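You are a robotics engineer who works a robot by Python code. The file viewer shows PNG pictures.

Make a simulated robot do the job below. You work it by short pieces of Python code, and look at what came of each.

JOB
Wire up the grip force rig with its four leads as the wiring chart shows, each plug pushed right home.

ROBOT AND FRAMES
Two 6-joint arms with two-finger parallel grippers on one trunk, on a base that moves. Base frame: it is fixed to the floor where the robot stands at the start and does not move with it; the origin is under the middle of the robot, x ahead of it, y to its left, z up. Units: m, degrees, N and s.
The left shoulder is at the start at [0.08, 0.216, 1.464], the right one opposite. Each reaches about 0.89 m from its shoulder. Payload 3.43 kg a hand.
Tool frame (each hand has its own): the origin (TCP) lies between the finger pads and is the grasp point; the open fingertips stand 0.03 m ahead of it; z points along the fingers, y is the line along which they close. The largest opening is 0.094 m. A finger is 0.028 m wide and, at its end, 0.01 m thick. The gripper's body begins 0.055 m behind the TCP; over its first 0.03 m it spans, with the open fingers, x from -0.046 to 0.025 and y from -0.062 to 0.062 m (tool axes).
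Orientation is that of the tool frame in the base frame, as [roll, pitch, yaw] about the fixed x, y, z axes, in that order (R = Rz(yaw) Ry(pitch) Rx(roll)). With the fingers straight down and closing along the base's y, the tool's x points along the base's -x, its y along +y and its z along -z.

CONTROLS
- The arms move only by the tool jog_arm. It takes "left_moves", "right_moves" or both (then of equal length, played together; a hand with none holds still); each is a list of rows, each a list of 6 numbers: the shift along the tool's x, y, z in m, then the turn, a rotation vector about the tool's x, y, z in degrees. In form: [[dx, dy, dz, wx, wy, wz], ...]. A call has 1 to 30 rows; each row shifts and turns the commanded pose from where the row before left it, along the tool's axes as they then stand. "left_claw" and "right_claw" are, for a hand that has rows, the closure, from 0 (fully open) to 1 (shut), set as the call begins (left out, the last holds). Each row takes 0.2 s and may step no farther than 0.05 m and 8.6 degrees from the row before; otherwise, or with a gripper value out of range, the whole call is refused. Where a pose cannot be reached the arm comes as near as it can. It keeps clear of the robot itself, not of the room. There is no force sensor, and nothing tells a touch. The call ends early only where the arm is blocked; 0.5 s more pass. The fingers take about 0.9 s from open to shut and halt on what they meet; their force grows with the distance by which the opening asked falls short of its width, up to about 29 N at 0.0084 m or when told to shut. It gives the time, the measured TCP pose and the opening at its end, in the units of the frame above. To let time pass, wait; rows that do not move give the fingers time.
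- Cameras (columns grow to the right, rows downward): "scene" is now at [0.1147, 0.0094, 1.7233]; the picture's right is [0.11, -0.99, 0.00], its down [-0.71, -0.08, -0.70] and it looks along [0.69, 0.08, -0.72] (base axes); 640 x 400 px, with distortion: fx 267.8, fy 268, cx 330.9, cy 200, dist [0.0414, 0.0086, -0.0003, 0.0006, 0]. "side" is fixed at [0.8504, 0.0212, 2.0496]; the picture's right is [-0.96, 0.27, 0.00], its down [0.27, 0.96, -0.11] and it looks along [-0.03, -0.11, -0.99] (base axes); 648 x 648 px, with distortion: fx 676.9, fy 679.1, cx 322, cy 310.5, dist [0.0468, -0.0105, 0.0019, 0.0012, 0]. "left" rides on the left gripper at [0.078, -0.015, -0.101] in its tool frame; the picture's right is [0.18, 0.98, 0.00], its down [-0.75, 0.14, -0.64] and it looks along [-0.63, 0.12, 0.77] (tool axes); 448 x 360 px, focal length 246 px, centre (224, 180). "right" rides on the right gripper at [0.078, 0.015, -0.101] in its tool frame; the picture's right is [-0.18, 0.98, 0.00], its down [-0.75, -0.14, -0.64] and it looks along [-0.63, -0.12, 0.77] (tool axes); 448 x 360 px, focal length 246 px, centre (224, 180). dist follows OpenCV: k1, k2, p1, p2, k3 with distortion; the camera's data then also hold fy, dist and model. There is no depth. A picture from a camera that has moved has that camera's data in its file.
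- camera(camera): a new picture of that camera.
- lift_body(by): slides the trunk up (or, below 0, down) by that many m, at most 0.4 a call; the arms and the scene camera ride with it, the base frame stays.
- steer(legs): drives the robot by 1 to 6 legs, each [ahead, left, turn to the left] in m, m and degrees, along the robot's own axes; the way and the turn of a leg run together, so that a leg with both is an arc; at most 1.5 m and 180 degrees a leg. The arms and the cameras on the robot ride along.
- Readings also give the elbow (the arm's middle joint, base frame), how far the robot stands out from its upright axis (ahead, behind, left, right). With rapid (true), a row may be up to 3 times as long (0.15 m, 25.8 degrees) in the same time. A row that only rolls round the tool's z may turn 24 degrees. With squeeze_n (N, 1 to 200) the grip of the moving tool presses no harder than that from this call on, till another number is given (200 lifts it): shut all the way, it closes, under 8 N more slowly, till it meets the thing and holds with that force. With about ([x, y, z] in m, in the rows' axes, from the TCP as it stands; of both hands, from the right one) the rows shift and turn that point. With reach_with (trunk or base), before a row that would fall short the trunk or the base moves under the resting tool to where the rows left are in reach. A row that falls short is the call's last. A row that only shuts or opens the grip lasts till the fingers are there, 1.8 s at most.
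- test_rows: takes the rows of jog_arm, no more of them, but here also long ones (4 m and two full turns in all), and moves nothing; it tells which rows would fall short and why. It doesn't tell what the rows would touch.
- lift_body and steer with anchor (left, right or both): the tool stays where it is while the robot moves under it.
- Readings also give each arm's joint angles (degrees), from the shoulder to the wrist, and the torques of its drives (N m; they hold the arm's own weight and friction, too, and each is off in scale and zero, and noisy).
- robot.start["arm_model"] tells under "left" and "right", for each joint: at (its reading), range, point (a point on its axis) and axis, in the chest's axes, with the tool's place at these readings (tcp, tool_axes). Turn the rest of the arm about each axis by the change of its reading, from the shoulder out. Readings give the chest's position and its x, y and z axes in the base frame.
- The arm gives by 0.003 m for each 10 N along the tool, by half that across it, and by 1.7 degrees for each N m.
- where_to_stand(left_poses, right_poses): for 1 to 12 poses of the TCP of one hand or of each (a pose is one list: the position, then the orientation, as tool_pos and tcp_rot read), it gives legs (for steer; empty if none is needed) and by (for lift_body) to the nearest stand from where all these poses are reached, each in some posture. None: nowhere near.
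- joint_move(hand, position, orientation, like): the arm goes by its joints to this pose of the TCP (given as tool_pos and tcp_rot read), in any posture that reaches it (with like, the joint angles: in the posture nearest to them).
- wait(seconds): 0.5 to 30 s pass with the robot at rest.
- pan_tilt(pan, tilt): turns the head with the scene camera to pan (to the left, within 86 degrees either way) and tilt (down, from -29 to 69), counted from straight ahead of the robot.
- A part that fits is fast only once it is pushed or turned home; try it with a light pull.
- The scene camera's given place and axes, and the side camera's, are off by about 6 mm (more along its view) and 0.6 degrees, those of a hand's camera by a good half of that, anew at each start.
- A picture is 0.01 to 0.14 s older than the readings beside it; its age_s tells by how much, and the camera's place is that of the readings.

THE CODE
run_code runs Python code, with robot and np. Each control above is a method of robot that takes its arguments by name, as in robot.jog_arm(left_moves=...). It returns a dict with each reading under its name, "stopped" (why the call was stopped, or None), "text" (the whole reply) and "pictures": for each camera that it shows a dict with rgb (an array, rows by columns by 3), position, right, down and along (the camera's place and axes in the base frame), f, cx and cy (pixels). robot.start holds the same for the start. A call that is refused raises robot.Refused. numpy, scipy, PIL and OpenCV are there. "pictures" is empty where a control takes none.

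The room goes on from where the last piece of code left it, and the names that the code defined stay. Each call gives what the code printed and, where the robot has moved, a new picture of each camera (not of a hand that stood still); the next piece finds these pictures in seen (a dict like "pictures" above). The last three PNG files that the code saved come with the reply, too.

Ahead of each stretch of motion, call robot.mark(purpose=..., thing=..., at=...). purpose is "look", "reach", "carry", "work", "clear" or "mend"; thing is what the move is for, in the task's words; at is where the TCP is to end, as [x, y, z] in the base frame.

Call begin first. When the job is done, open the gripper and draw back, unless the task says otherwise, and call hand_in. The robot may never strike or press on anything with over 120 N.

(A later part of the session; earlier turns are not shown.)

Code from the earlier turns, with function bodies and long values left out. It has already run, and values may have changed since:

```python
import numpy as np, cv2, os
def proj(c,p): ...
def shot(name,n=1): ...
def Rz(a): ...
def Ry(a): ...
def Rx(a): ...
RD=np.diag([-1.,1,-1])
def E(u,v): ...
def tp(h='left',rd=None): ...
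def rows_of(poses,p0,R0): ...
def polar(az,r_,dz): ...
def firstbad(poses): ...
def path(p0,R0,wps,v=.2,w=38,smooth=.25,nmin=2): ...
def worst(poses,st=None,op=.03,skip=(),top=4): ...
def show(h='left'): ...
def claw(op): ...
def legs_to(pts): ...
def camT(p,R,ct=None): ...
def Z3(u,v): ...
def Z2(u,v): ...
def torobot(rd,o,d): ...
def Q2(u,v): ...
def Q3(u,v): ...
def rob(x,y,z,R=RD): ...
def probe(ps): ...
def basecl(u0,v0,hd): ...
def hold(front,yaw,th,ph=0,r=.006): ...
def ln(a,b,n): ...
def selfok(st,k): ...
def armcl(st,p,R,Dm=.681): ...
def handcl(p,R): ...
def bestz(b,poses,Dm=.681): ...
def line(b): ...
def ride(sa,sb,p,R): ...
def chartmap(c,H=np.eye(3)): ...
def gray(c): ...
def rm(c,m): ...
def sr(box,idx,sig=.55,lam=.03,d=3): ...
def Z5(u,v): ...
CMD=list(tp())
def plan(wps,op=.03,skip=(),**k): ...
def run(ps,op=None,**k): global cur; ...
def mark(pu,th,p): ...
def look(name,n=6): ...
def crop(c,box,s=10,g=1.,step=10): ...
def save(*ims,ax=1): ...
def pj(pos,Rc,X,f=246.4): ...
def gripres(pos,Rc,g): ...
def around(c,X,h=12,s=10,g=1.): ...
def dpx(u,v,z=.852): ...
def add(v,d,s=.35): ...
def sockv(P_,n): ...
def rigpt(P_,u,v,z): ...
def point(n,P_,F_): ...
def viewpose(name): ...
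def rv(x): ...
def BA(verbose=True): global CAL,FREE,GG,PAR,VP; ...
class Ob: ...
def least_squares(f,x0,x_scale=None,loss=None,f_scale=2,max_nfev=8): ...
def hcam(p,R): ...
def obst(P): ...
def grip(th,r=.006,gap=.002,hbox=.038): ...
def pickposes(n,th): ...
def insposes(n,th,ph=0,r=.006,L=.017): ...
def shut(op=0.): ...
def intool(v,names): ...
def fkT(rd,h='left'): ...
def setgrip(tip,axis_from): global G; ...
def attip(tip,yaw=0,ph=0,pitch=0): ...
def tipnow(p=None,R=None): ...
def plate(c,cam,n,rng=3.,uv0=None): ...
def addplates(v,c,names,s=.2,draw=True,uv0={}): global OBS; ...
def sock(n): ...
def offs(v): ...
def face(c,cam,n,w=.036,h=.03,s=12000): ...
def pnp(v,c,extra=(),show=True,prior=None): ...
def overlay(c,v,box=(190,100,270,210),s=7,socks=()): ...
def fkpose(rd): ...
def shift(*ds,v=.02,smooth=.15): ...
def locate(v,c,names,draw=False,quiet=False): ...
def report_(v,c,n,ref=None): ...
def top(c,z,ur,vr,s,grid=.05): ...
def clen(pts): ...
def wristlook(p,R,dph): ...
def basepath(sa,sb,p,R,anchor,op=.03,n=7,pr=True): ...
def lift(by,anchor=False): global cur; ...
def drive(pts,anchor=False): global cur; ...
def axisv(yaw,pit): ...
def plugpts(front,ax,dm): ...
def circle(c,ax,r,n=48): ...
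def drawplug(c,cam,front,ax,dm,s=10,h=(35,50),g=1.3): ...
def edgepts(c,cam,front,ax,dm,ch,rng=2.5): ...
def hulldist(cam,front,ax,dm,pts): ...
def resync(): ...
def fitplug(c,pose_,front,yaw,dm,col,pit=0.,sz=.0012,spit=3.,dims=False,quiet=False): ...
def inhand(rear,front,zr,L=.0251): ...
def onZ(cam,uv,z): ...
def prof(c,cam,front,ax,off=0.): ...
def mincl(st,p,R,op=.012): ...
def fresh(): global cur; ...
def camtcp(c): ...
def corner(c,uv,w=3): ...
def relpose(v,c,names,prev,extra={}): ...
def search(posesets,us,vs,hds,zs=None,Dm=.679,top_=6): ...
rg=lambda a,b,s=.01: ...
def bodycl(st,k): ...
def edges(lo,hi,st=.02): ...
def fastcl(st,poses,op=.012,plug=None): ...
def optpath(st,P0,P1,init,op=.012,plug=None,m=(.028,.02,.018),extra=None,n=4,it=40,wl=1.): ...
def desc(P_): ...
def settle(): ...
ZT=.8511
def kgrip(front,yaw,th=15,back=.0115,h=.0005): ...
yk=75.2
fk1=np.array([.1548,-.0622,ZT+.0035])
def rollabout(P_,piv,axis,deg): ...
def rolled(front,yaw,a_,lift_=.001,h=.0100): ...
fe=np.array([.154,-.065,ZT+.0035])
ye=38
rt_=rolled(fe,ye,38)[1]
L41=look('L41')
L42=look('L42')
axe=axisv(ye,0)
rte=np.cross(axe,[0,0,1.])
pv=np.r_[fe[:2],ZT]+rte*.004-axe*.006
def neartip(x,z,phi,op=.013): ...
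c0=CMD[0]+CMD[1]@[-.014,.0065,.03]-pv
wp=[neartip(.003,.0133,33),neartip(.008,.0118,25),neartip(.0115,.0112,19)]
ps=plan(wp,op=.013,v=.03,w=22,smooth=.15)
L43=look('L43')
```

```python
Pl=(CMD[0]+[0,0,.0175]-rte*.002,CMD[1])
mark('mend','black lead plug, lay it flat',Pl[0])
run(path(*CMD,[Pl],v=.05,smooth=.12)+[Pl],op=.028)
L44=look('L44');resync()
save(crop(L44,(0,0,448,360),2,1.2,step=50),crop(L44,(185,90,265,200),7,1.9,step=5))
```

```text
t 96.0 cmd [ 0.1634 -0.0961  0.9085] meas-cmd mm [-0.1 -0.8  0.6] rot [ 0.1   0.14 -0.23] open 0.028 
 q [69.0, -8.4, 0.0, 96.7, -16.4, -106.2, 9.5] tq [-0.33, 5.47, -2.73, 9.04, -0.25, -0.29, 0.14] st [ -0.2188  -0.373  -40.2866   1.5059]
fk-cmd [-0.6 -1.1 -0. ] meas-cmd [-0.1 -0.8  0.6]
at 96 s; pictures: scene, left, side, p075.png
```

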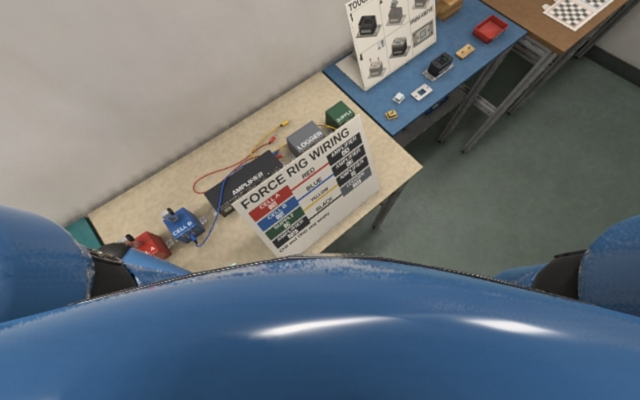

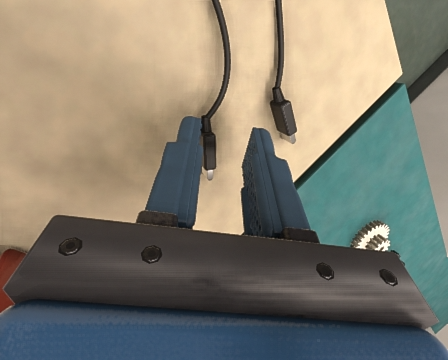

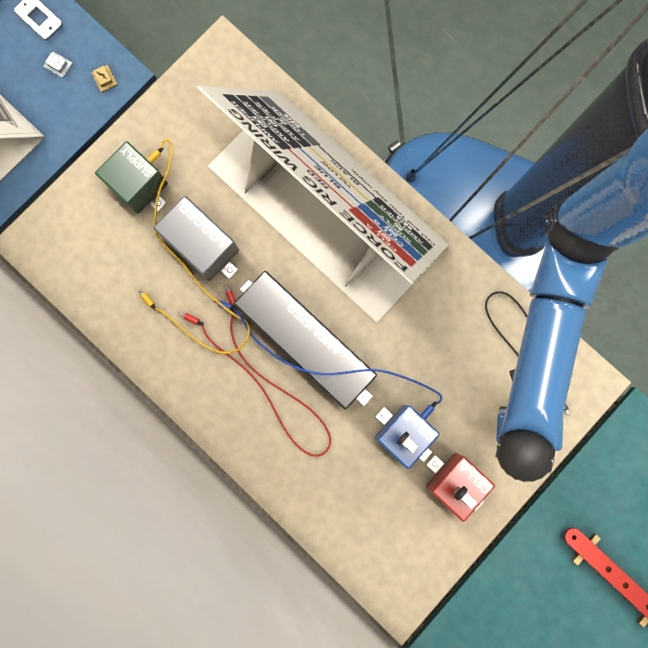

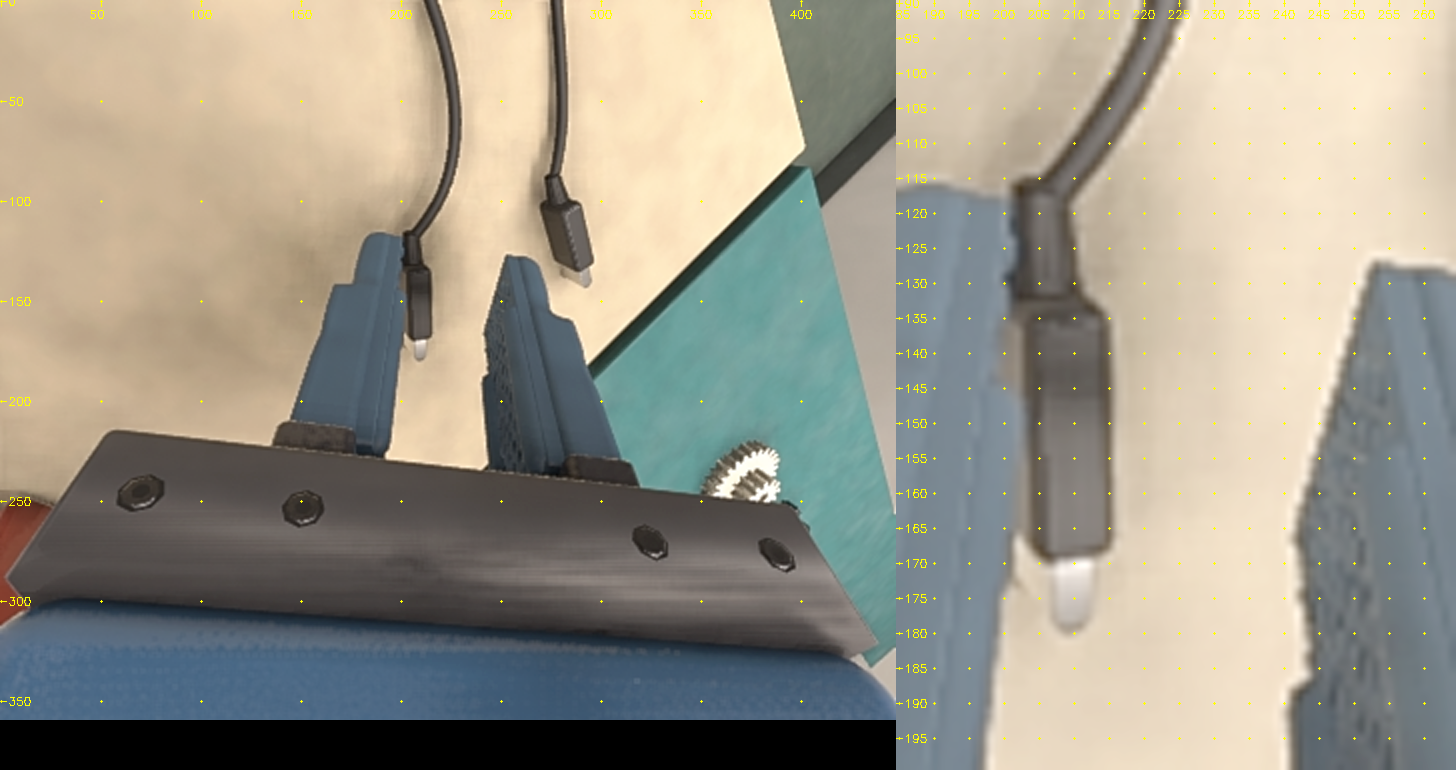

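```python
KD=dict(L=.0248,W=.015,T=.0072,pl=.009,pw=.012,pt=.0045,rel=.01)
def kframe(yaw,roll,pit=0): return Rz(yaw)@Ry(pit)@Rx(roll)   # roll 0: on edge, 90: flat (top gone to the right)
def kbox(front,Rk,x0,x1,t,w): return np.array([front+Rk@[x,y,z] for x in(x0,x1) for y in(-t/2,t/2) for z in(-w/2,w/2)])
def kdraw(c,cam,front,Rk,s=7,h=(35,50),g=1.9):
    m=np.round(proj(cam,front-Rk[:,0]*.011)).astype(int);x0,y0=np.clip(m[0]-h[0],0,448-2*h[0]),np.clip(m[1]-h[1],0,360-2*h[1]);box=(x0,y0,x0+2*h[0],y0+2*h[1]);im=crop(c,box,s,g)
    for Bx,col in((kbox(front,Rk,-KD['L'],0,KD['T'],KD['W']),(255,0,255)),(kbox(front,Rk,0,KD['pl'],KD['pt'],KD['pw']),(0,200,0))):
        q=np.round((proj(cam,Bx)-box[:2]+.5)*s).astype(int)
        for i in range(8):
            for b in(1,2,4):
                if not i&b: cv2.line(im,tuple(map(int,q[i])),tuple(map(int,q[i|b])),col,1)
    q=np.round((proj(cam,front-Rk[:,0]*(KD['L']+KD['rel']))-box[:2]+.5)*s).astype(int);cv2.drawMarker(im,tuple(map(int,q)),(0,255,255),cv2.MARKER_CROSS,9)
    return im
def kfit(cam,pts,x0,free_z=False,spit=3.):
    "pts: (point in the plug's frame in mm, pixel); x0: u, v, yaw, roll"
    P_=np.array([p for p,_ in pts])/1e3;uv=np.array([q for _,q in pts])
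    def un(x): Rk=kframe(*np.degrees(x[3:6]));return x[:3],Rk
    def f(x):
        fr_,Rk=un(x);low=kbox(fr_,Rk,-KD['L'],0,KD['T'],KD['W'])[:,2].min()
        return np.r_[((proj(cam,fr_+P_@Rk.T)-uv)/.5).ravel(),(low-ZT)/(.01 if free_z else .0003),x[5]/np.radians(spit)]
    o=least_squares(f,np.r_[x0[0],x0[1],ZT+.006,np.radians(x0[2:4]),0.],max_nfev=12);x=o.x
    print('front',x[:3].round(4),'yaw roll pitch',np.degrees(x[3:]).round(1),'rms',(f(x)[:-2]*.5).std().round(2));return x[:3],kframe(*np.degrees(x[3:])),np.degrees(x[3:])
cam=hcam(*CMD)
pts=[((-24.8,-3.6,7.5),(204.3,135.3)),((-24.8,3.6,7.5),(215.4,135)),((0,3.6,7.5),(215.4,169.3)),((0,-3.6,7.5),(205.3,169.8)),((9,0,6),(209.5,180)),((-34.8,0,0),(205,115.5))]
f_,Rk,an=kfit(cam,pts,(.17,-.07,50,15))
ims=[kdraw(L44,cam,f_,Rk)]
pts2=[((-24.8,-3.6,7.5),(280,106)),((-24.8,3.6,7.5),(290.5,101.5)),((0,3.6,7.5),(296,131)),((0,-3.6,7.5),(288,135.5)),((-34.8,0,0),(277,87))]
f2,Rk2,an2=kfit(cam,pts2,(.107,-.05,73,0));ims.append(kdraw(L44,cam,f2,Rk2))
save(*ims,crop(L44,(174,95,244,195),7,2.2))
```

```text
front [ 0.1698 -0.0778  0.8588] yaw roll pitch [48.1 -1.4  0.4] rms 0.5
front [ 0.1081 -0.0488  0.859 ] yaw roll pitch [73.2  8.7  3.5] rms 0.3
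at 96 s; pictures: p076.png
```

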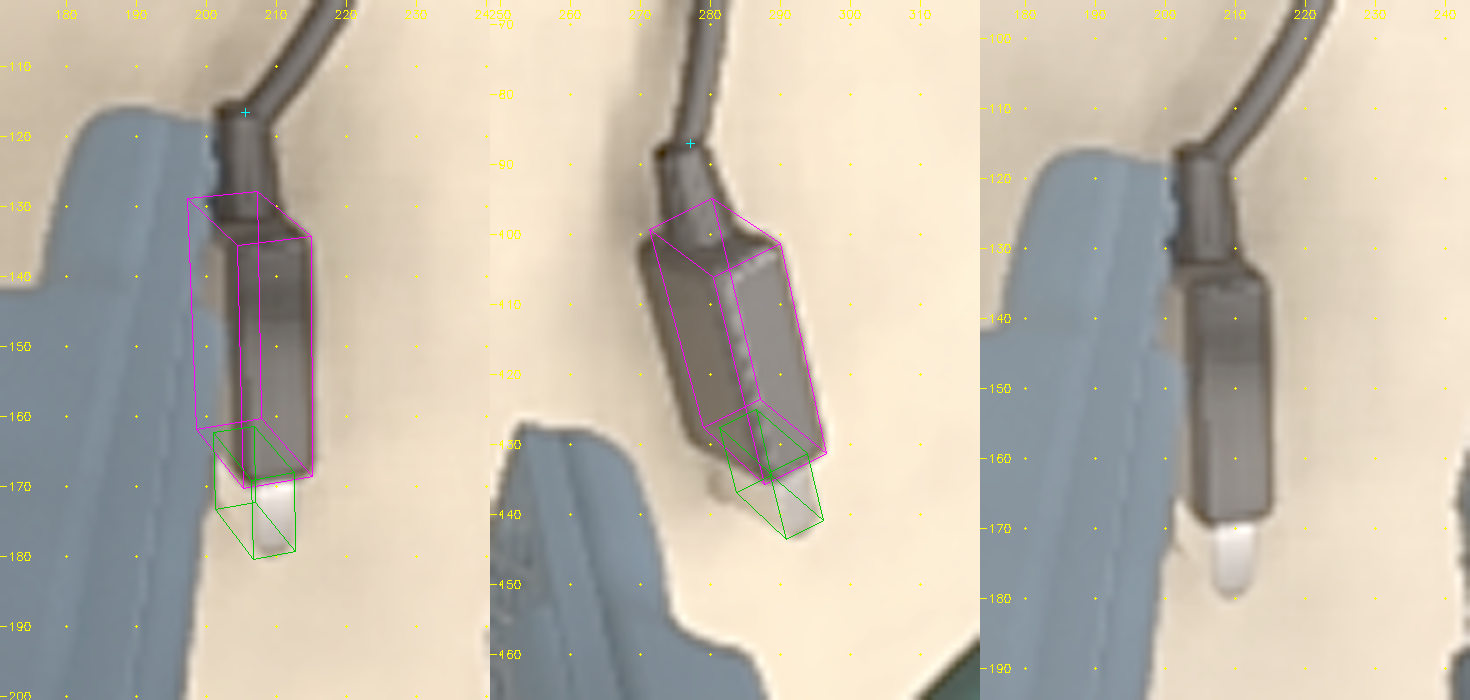

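```python
ims=[]
for c_,pts,x0 in((L42,[((-24.8,3.6,7.5),(229.7,137.3)),((-24.8,-3.6,7.5),(218.5,136)),((0,3.6,7.5),(226.6,173.5)),((9,0,6),(218.5,185)),((-34.8,0,0),(221.5,114.3))],(.156,-.067,40,25)),
              (L43,[((-24.8,3.6,7.5),(227.8,142.2)),((0,3.6,7.5),(227.8,179.8)),((9,0,6),(221.3,191.3)),((-34.8,0,0),(220.3,121.5))],(.166,-.075,45,10))):
    cm=hcam(*c_['cmd']);f3,R3,a3=kfit(cm,pts,x0);ims.append(kdraw(c_,cm,f3,R3))
save(*ims)
```

```text
front [ 0.1572 -0.0687  0.8599] yaw roll pitch [44.  24.1 -0.8] rms 0.67
front [ 0.168  -0.0774  0.86  ] yaw roll pitch [48.  15.  -1.6] rms 0.26
at 96 s; pictures: p077.png
```

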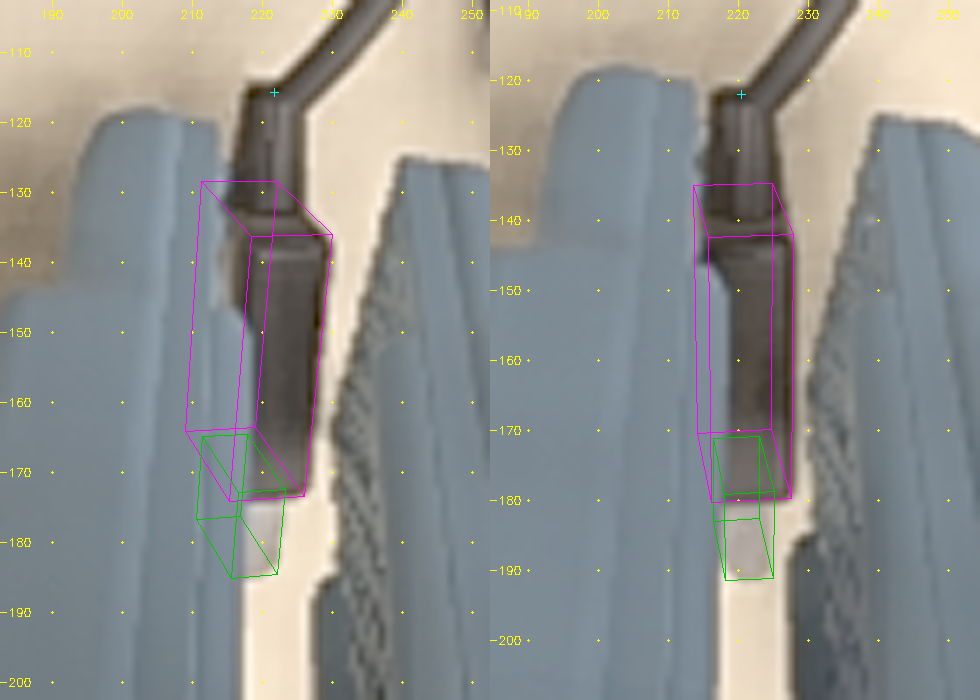

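```python
yk=48.;axe=axisv(yk,0);rte=np.cross(axe,[0,0,1.]);fk1=np.array([.1698,-.0778,ZT])+rte*.0002
pv=fk1+rte*.0036-axe*.0115
def fartip(x,z,phi,op=.028,yaw=None):
    R=rv(axe*np.radians(phi))@Rz(yk if yaw is None else yaw)@Ry(15)@RD;return pv+rte*x/1e3+[0,0,z/1e3]-R@[-.014,-op/2,.03],R
c0=CMD[0]+CMD[1]@[-.014,-.014,.03]-pv;print(c0@rte,c0@axe,c0[2])
pre=2.2
def Npt(al): al=np.radians(al);return np.array([15*np.sin(al)-7.2*np.cos(al),15*np.cos(al)+7.2*np.sin(al)])
app=path(*CMD,[fartip(-8.6,21.5,18),fartip(-8.6,17.5-pre,18)],v=.022,w=20,smooth=.12)
arc=[fartip(-4,17.05-pre,18)]
for al,ph,pr_ in((30,17,pre),(45,13,pre),(60,8,pre),(72,4,2.),(82,1,1.5),(88,0,1.)):
    n_=Npt(al)+1.8*np.array([-np.cos(np.radians(ph)),np.sin(np.radians(ph))]);arc.append(fartip(n_[0],n_[1]-pr_,ph))
roll=path(*app[-1],arc,v=.018,w=16,smooth=.1)
ps=app+roll;worst(ps,op=.028);print(robot.test_rows(left_moves=rows_of(ps,*CMD))['text'][:200])
for q in ps: c0=q[0]+q[1]@[-.014,-.014,.03]-pv;print((np.array([c0@rte,c0@axe,c0[2]])*1e3).round(1),end=' ')
```

```text
0.0072351130850059646 -0.0011789520717987215 0.022025852833628234
n 15 Dmax 0.517 qmin [  70.   -9.   95.  -16. -107.    4.] qmax [  84.   -7.   97.    1. -102.   15.]
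   [('finger', 'table', 0.0067, 14), ('body', 'box', 0.0585, 0), ('block', 'box', 0.0648, 0), ('wrist', 'bar', 0.0674, 0)]
every row is in reach
[ 5. -1. 22.] [ 0.5 -0.7 21.8] [-4.  -0.3 21.7] [-7.9 -0.1 21.1] [-8.6 -0.  17.7] [-8.6 -0.  15.3] [-6.8  0.  15.1] [-3.2  0.  14.9] [ 0.4 -0.  14.7] [ 3.5 -0.  13.9] [ 5.9 -0.  12.7] [ 8.1 -0.  11.3] [10.  -0.   9.8] [11.9 -0.   7.9] [12.9 -0.   6.7]
at 96 s; pictures: scene, side
```

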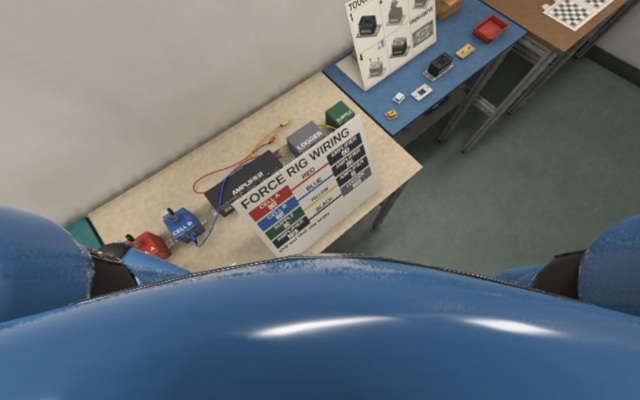

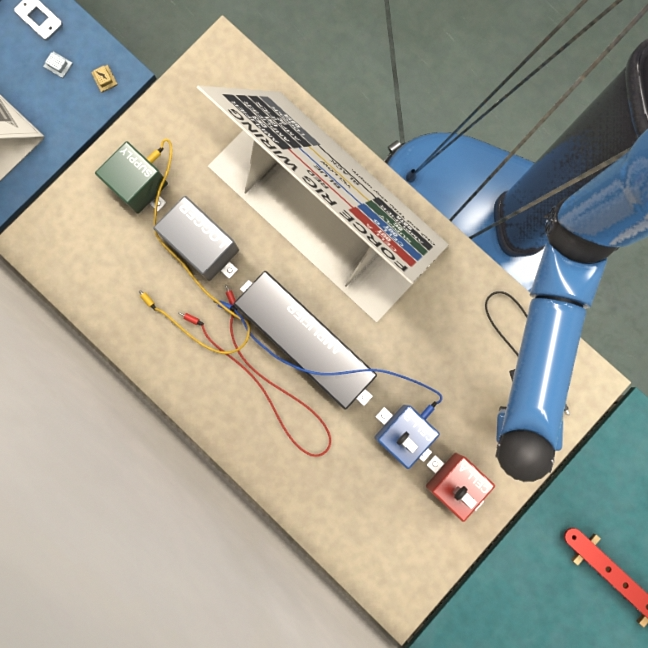

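```python
mark('mend','black lead plug, lay it flat',roll[-1][0])
run(app)
L45=look('L45');resync()
save(crop(L45,(160,80,270,200),7,1.9))
```

```text
t 97.5 cmd [ 0.1523 -0.0852  0.9017] meas-cmd mm [ 1.6 -0.   2.5] rot [-0.29 -0.13 -0.16] open 0.0275 
 q [74.8, -7.2, 0.0, 95.0, -13.6, -106.6, 13.8] tq [-0.17, 3.62, -2.23, 6.68, 0.28, -0.16, 0.11] st [ -0.2192  -0.3728 -40.2866   1.5062]
fk-cmd [1.9 0.2 2.3] meas-cmd [ 1.6 -0.   2.5]
at 98 s; pictures: scene, left, side, p078.png
```

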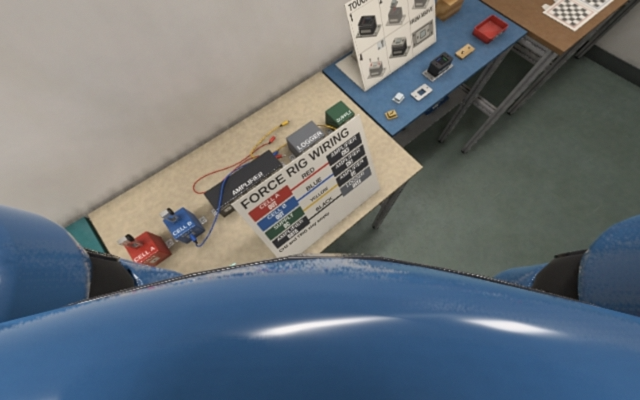

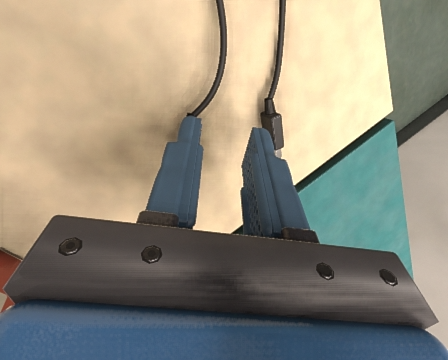

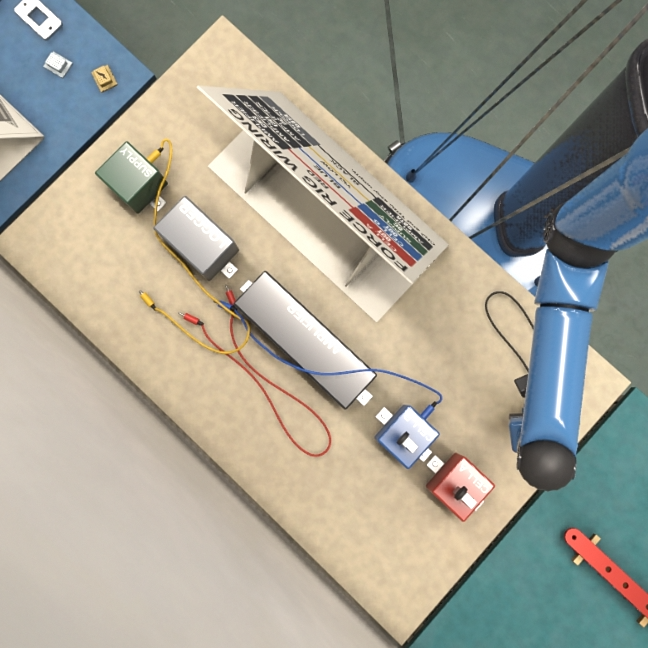

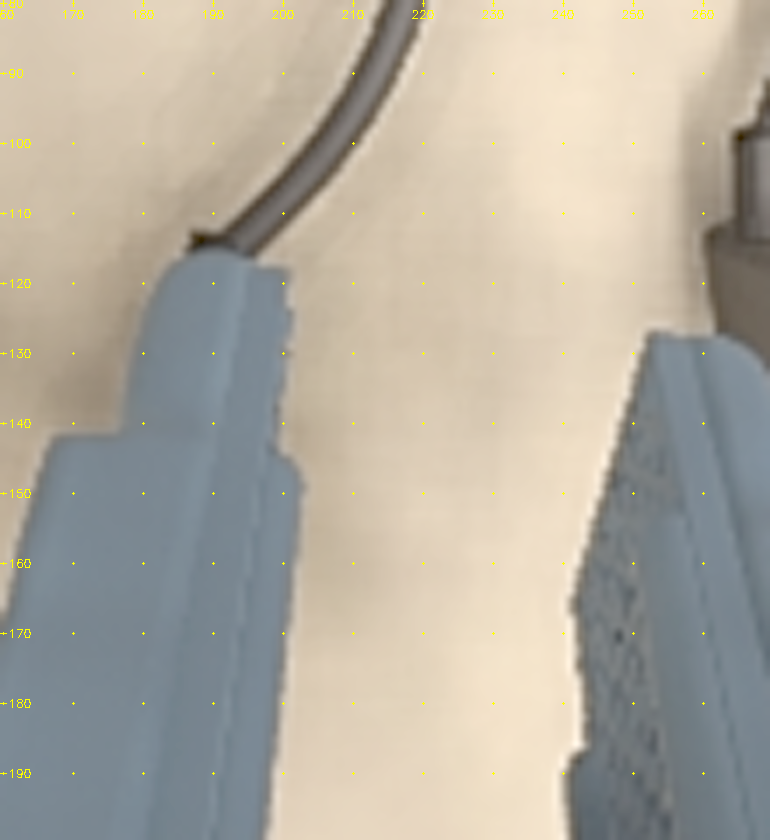

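```python
off_=path(*roll[-1],[fartip(14.5,10.5,0),fartip(21.5,12,0)],v=.03,smooth=.1)
run(roll+off_)
L46=look('L46');resync()
save(crop(L46,(0,0,448,360),2,1.2,step=50),crop(L46,(185,100,265,210),7,1.9,step=5))
```

```text
t 100.2 cmd [ 0.1666 -0.0982  0.8957] meas-cmd mm [-0.2 -0.1 -0.7] rot [ 0.26  0.29 -0.  ] open 0.028 
 q [82.5, -8.6, 0.0, 96.6, 1.3, -102.9, 6.0] tq [-0.26, 4.53, -2.33, 9.93, 0.38, -0.29, 0.21] st [ -0.2177  -0.3721 -40.2866   1.5064]
fk-cmd [-0.1  0.1  0.2] meas-cmd [-0.2 -0.1 -0.7]
at 100 s; pictures: scene, left, side, p079.png
```

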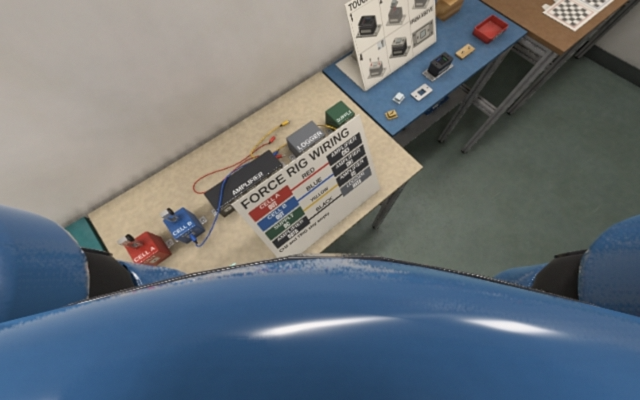

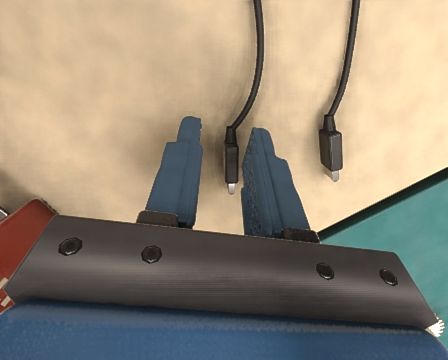

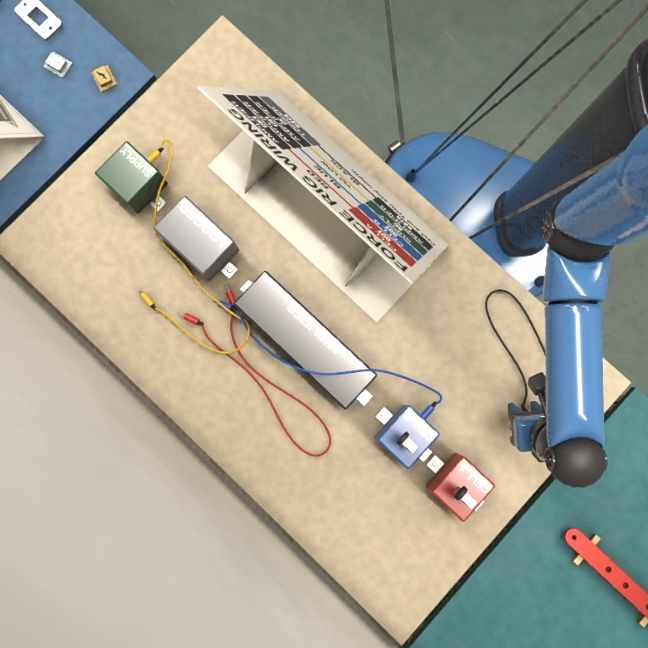

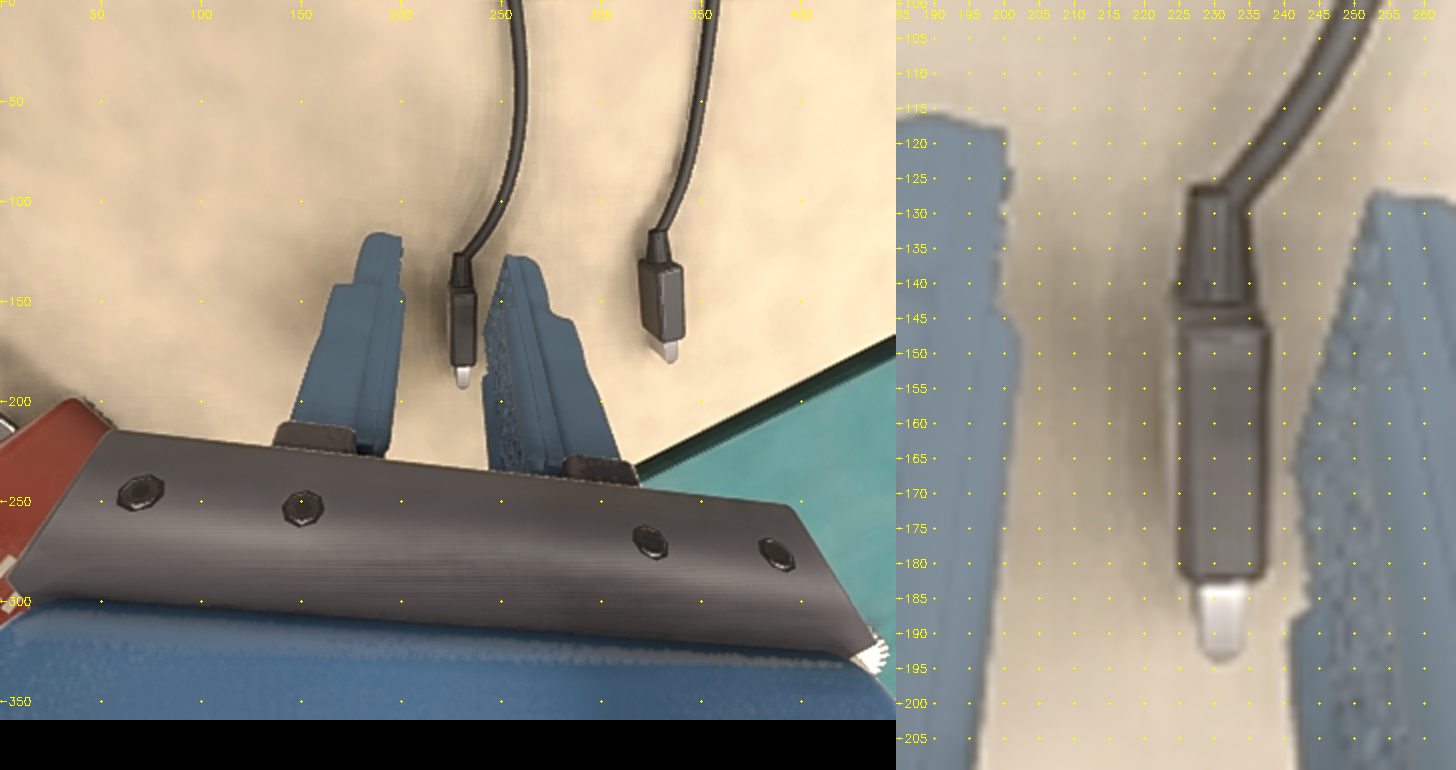

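```python
cam=hcam(*CMD)
pts=[((-24.8,-3.6,7.5),(226.3,146)),((-24.8,3.6,7.5),(237.9,146)),((0,3.6,7.5),(237.4,182.3)),((0,-3.6,7.5),(226.2,182.5)),((9,0,6),(231,194)),((-34.8,0,0),(230,126.3))]
f_,Rk,an=kfit(cam,pts,(.17,-.07,58,0));print('in tool',CMD[1].T@(f_-CMD[0]),'rel. old',((f_-fk1)@rte*1e3).round(1),((f_-fk1)@axe*1e3).round(1))
m45=tp('left',L45['rd']);f45=fkpose(L45['rd']);m45=((m45[0]+f45[0])/2,m45[1]);c45=hcam(*m45)
t45=onZ(c45,(190.3,113.3),ZT+.0075);print('tail under finger',((t45-pv)@rte*1e3).round(1),'inner corner',((m45[0]+m45[1]@[-.014,-.01375,.03]-pv)@np.stack([rte,axe,[0,0,1.]],1)*1e3).round(1))
R_=shot('right',6);save(crop(R_,(30,90,420,260),4,1.6,step=20))
save(crop(L46,(165,105,215,165),16,1.6,step=5),crop(L46,(235,115,285,175),16,1.6,step=5))
```

```text
front [ 0.1711 -0.0784  0.8589] yaw roll pitch [58.3 -5.2  0.3] rms 0.24
in tool [-0.0266  0.0099  0.031 ] rel. old 1.2 0.4
tail under finger -2.6 inner corner [-7.4  1.1 17.7]
at 100 s; pictures: p080.png, p081.png
```

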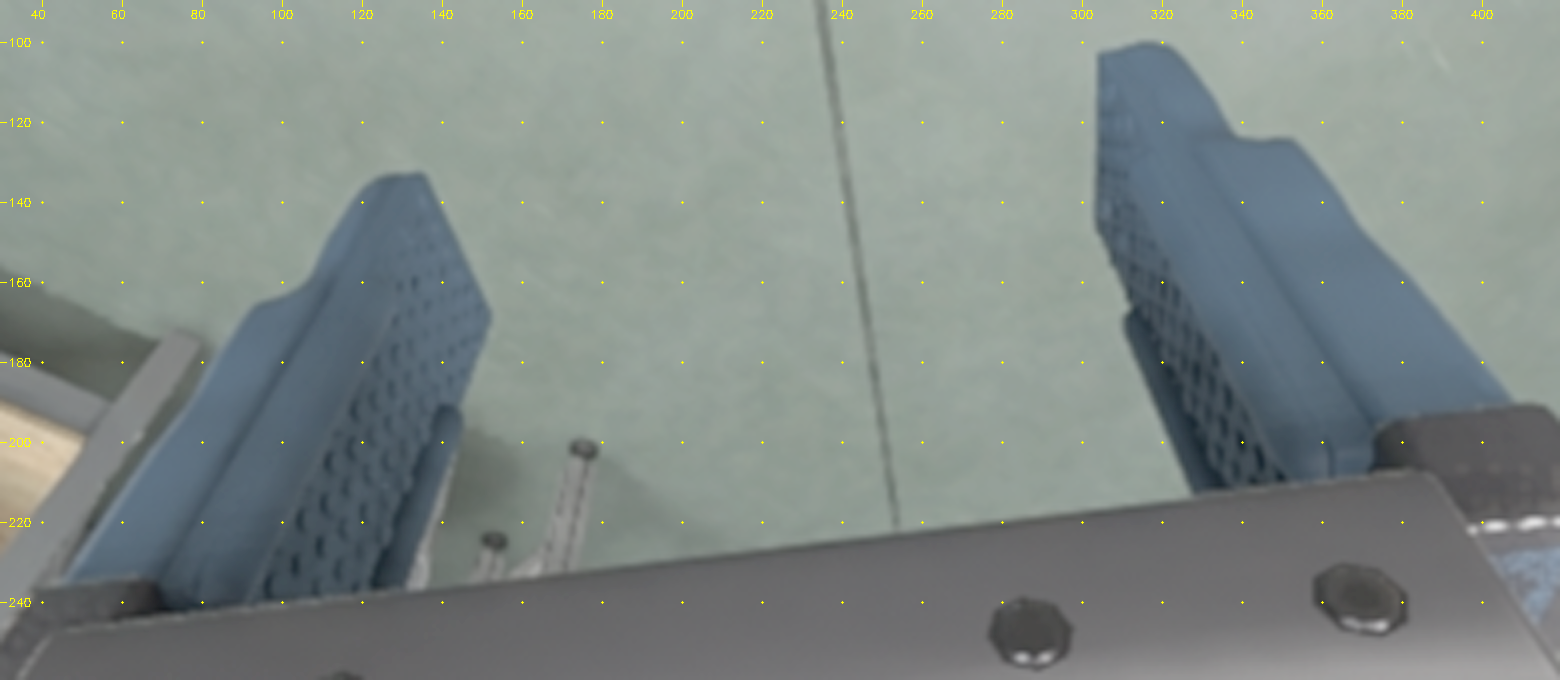

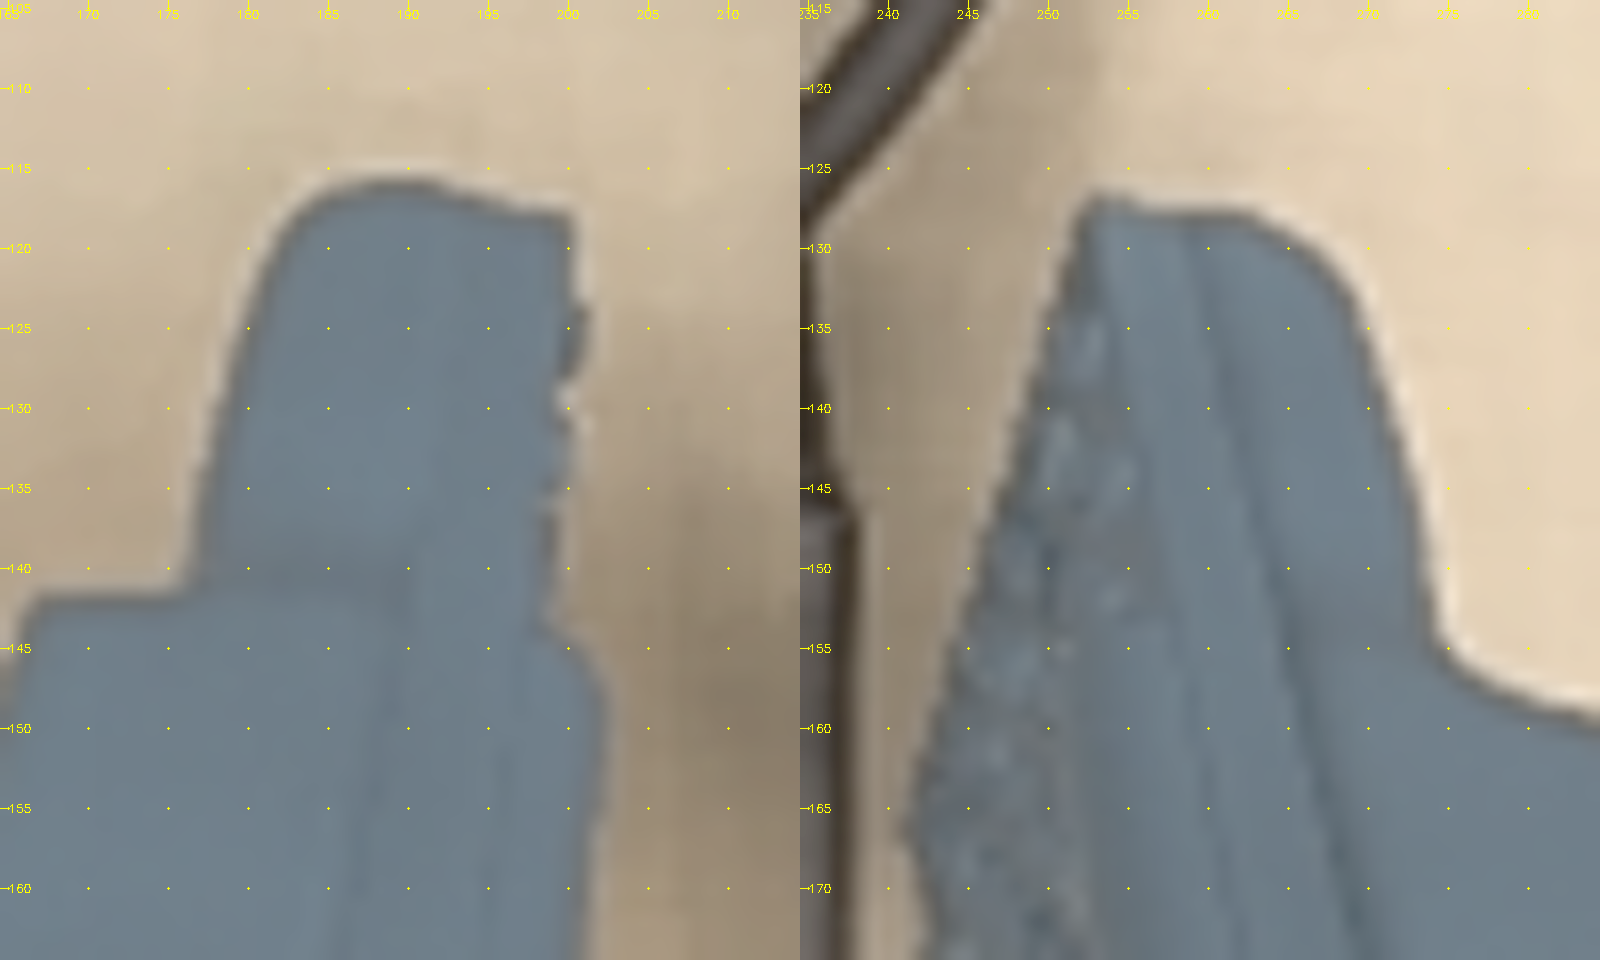

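```python
yk=57.;axe=axisv(yk,0);rte=np.cross(axe,[0,0,1.]);fk1=np.array([.1712,-.0784,ZT])
pv=fk1+rte*.0036-axe*.0115
c0=CMD[0]+CMD[1]@[-.014,-.014,.03]-pv;print(c0@rte,c0@axe,c0[2])
pre=1.4
up=(CMD[0]+[0,0,.0095]-rte*.002,CMD[1])
app=path(*CMD,[up,fartip(-8.4,22,16),fartip(-8.4,17.5-pre,16)],v=.045,w=24,smooth=.12)
def arcpt(al,ph,pr_):
    n_=Npt(al)+1.6*np.array([-np.cos(np.radians(ph)),np.sin(np.radians(ph))]);return fartip(n_[0],n_[1]-pr_,ph)
r1=path(*app[-1],[fartip(-4.2,16.95-pre,16),arcpt(30,15,pre),arcpt(42,13,1.2)],v=.018,w=16,smooth=.1)
ps=app+[app[-1]]+r1;worst(ps,op=.028)
for q in ps: c0=q[0]+q[1]@[-.014,-.014,.03]-pv;print((np.array([c0@rte,c0@axe,c0[2]])*1e3).round(1),end=' ')
mark('mend','black lead plug, lay it flat',arcpt(88,0,1)[0])
run(ps)
L47=look('L47');resync()
save(crop(L47,(160,80,270,210),7,1.9))
```

```text
0.01808859645296173 -0.004075500190615697 0.01200000000000001
n 12 Dmax 0.517 qmin [  77.   -9.   94.  -10. -108.    6.] qmax [  83.   -7.   99.    1. -104.   21.]
   [('finger', 'table', 0.0126, 9), ('body', 'box', 0.0578, 10), ('body', 'bar', 0.0702, 10), ('block', 'box', 0.0744, 0)]
[17.1 -4.1 16.4] [14.  -3.6 21.2] [ 8.1 -2.5 21.3] [ 2.3 -1.6 21.4] [-3.8 -0.6 21.7] [-8.1 -0.  19.8] [-8.4  0.  16.1] [-8.4  0.  16.1] [-6.6 -0.  15.9] [-3.2 -0.  15.6] [ 0.6  0.  15.5] [ 3.1  0.  15.1] t 102.9 cmd [ 0.1622 -0.0931  0.9011] meas-cmd mm [1.  0.9 1.7] rot [ 0.04  0.26 -0.01] open 0.0279 
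 q [77.2, -6.7, 0.0, 94.9, -7.1, -107.0, 20.8] tq [-0.74, 3.81, -1.92, 7.36, 0.21, -0.28, -0.02] st [ -0.218   -0.372  -40.2866   1.5064]
fk-cmd [ 0.4 -0.4  1. ] meas-cmd [1.  0.9 1.7]
at 103 s; pictures: scene, left, side, p082.png
```

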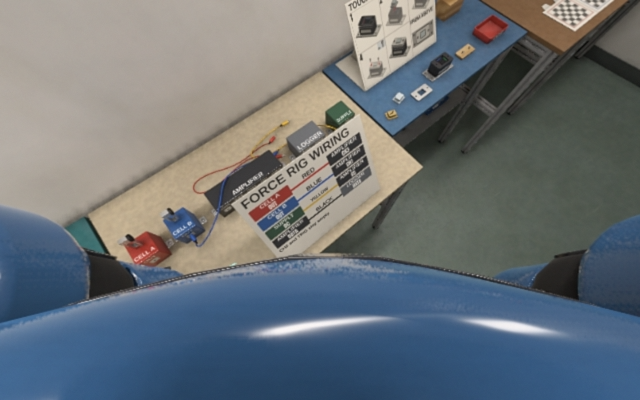

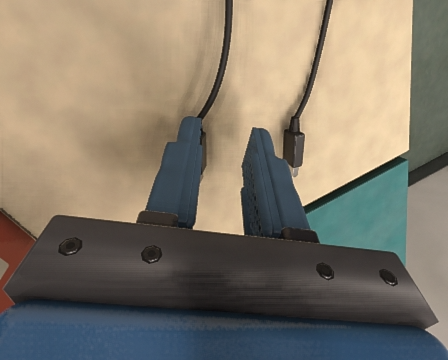

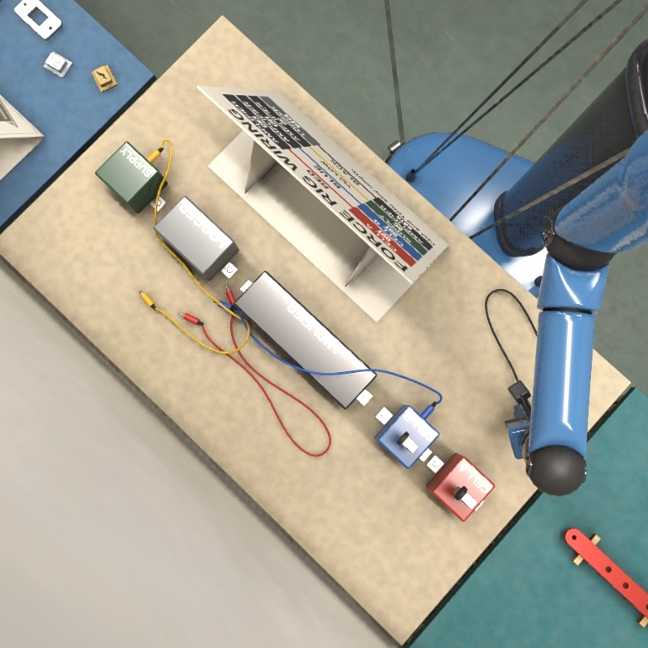

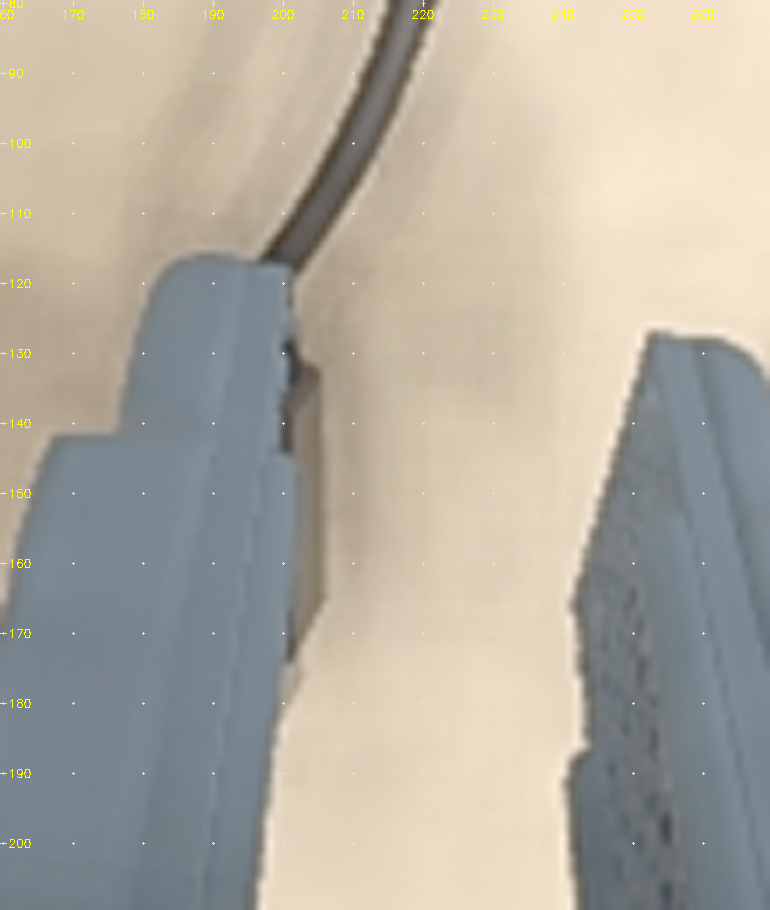

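```python
def meanpose(c):
    m=tp('left',c['rd']);f=fkpose(c['rd']);return (m[0]+f[0])/2,m[1]
m47=meanpose(L47);cam=hcam(*m47)
pts=[((-24.8,3.6,-7.5),(205.3,131.8)),((0,3.6,-7.5),(206.2,165.7)),((-24.8,3.6,7.5),(201.3,138)),((0,3.6,7.5),(200.4,174.3))]
f_,Rk,an=kfit(cam,pts,(.175,-.08,65,35))
I_=m47[0]+m47[1]@[-.014,-.014,.03]
Nn=f_+Rk@[-.0115,.0036,.0075];Pv=f_+Rk@[-.0115,-.0036,-.0075]
for n_,q in(('I',I_),('N',Nn),('pivot',Pv)): print(n_,((q-pv)@np.stack([rte,axe,[0,0,1.]],1)*1e3).round(1))
save(kdraw(L47,cam,f_,Rk,s=9))
```

```text
front [ 0.1737 -0.0799  0.8594] yaw roll pitch [65.  24.1 -0. ] rms 0.44
I [ 3.4  0.5 16.4]
N [ 0.7  0.2 16.6]
pivot [ 1.2  0.3 -0.1]
at 103 s; pictures: p083.png
```

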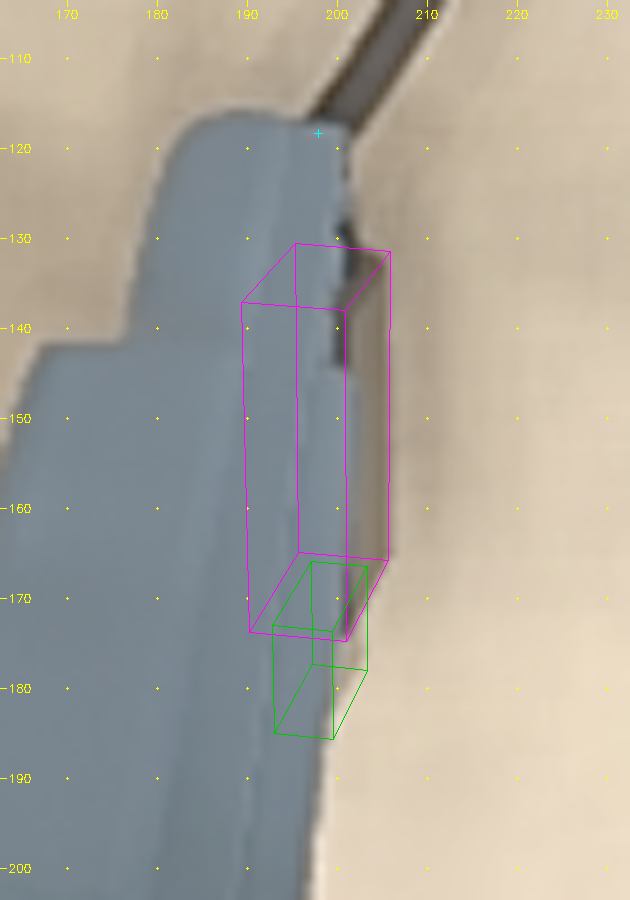

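```python
shut(.019)
L48=look('L48');resync()
save(crop(L48,(160,80,270,210),7,1.9,step=5))
```

```text
t 103.6 cmd [ 0.1622 -0.0931  0.9011] meas-cmd mm [ 0.3 -1.7  1. ] rot [ 0.13  0.21 -0.01] open 0.0186 
 q [77.2, -6.8, 0.0, 95.0, -7.1, -106.8, 20.9] tq [-0.11, 4.27, -2.83, 8.95, 0.11, -0.43, 0.17] st [ -0.2175  -0.3721 -40.2923   1.5063]
fk-cmd [ 0.4 -0.4  0.8] meas-cmd [ 0.3 -1.7  1. ]
at 104 s; pictures: scene, left, side, p084.png
```

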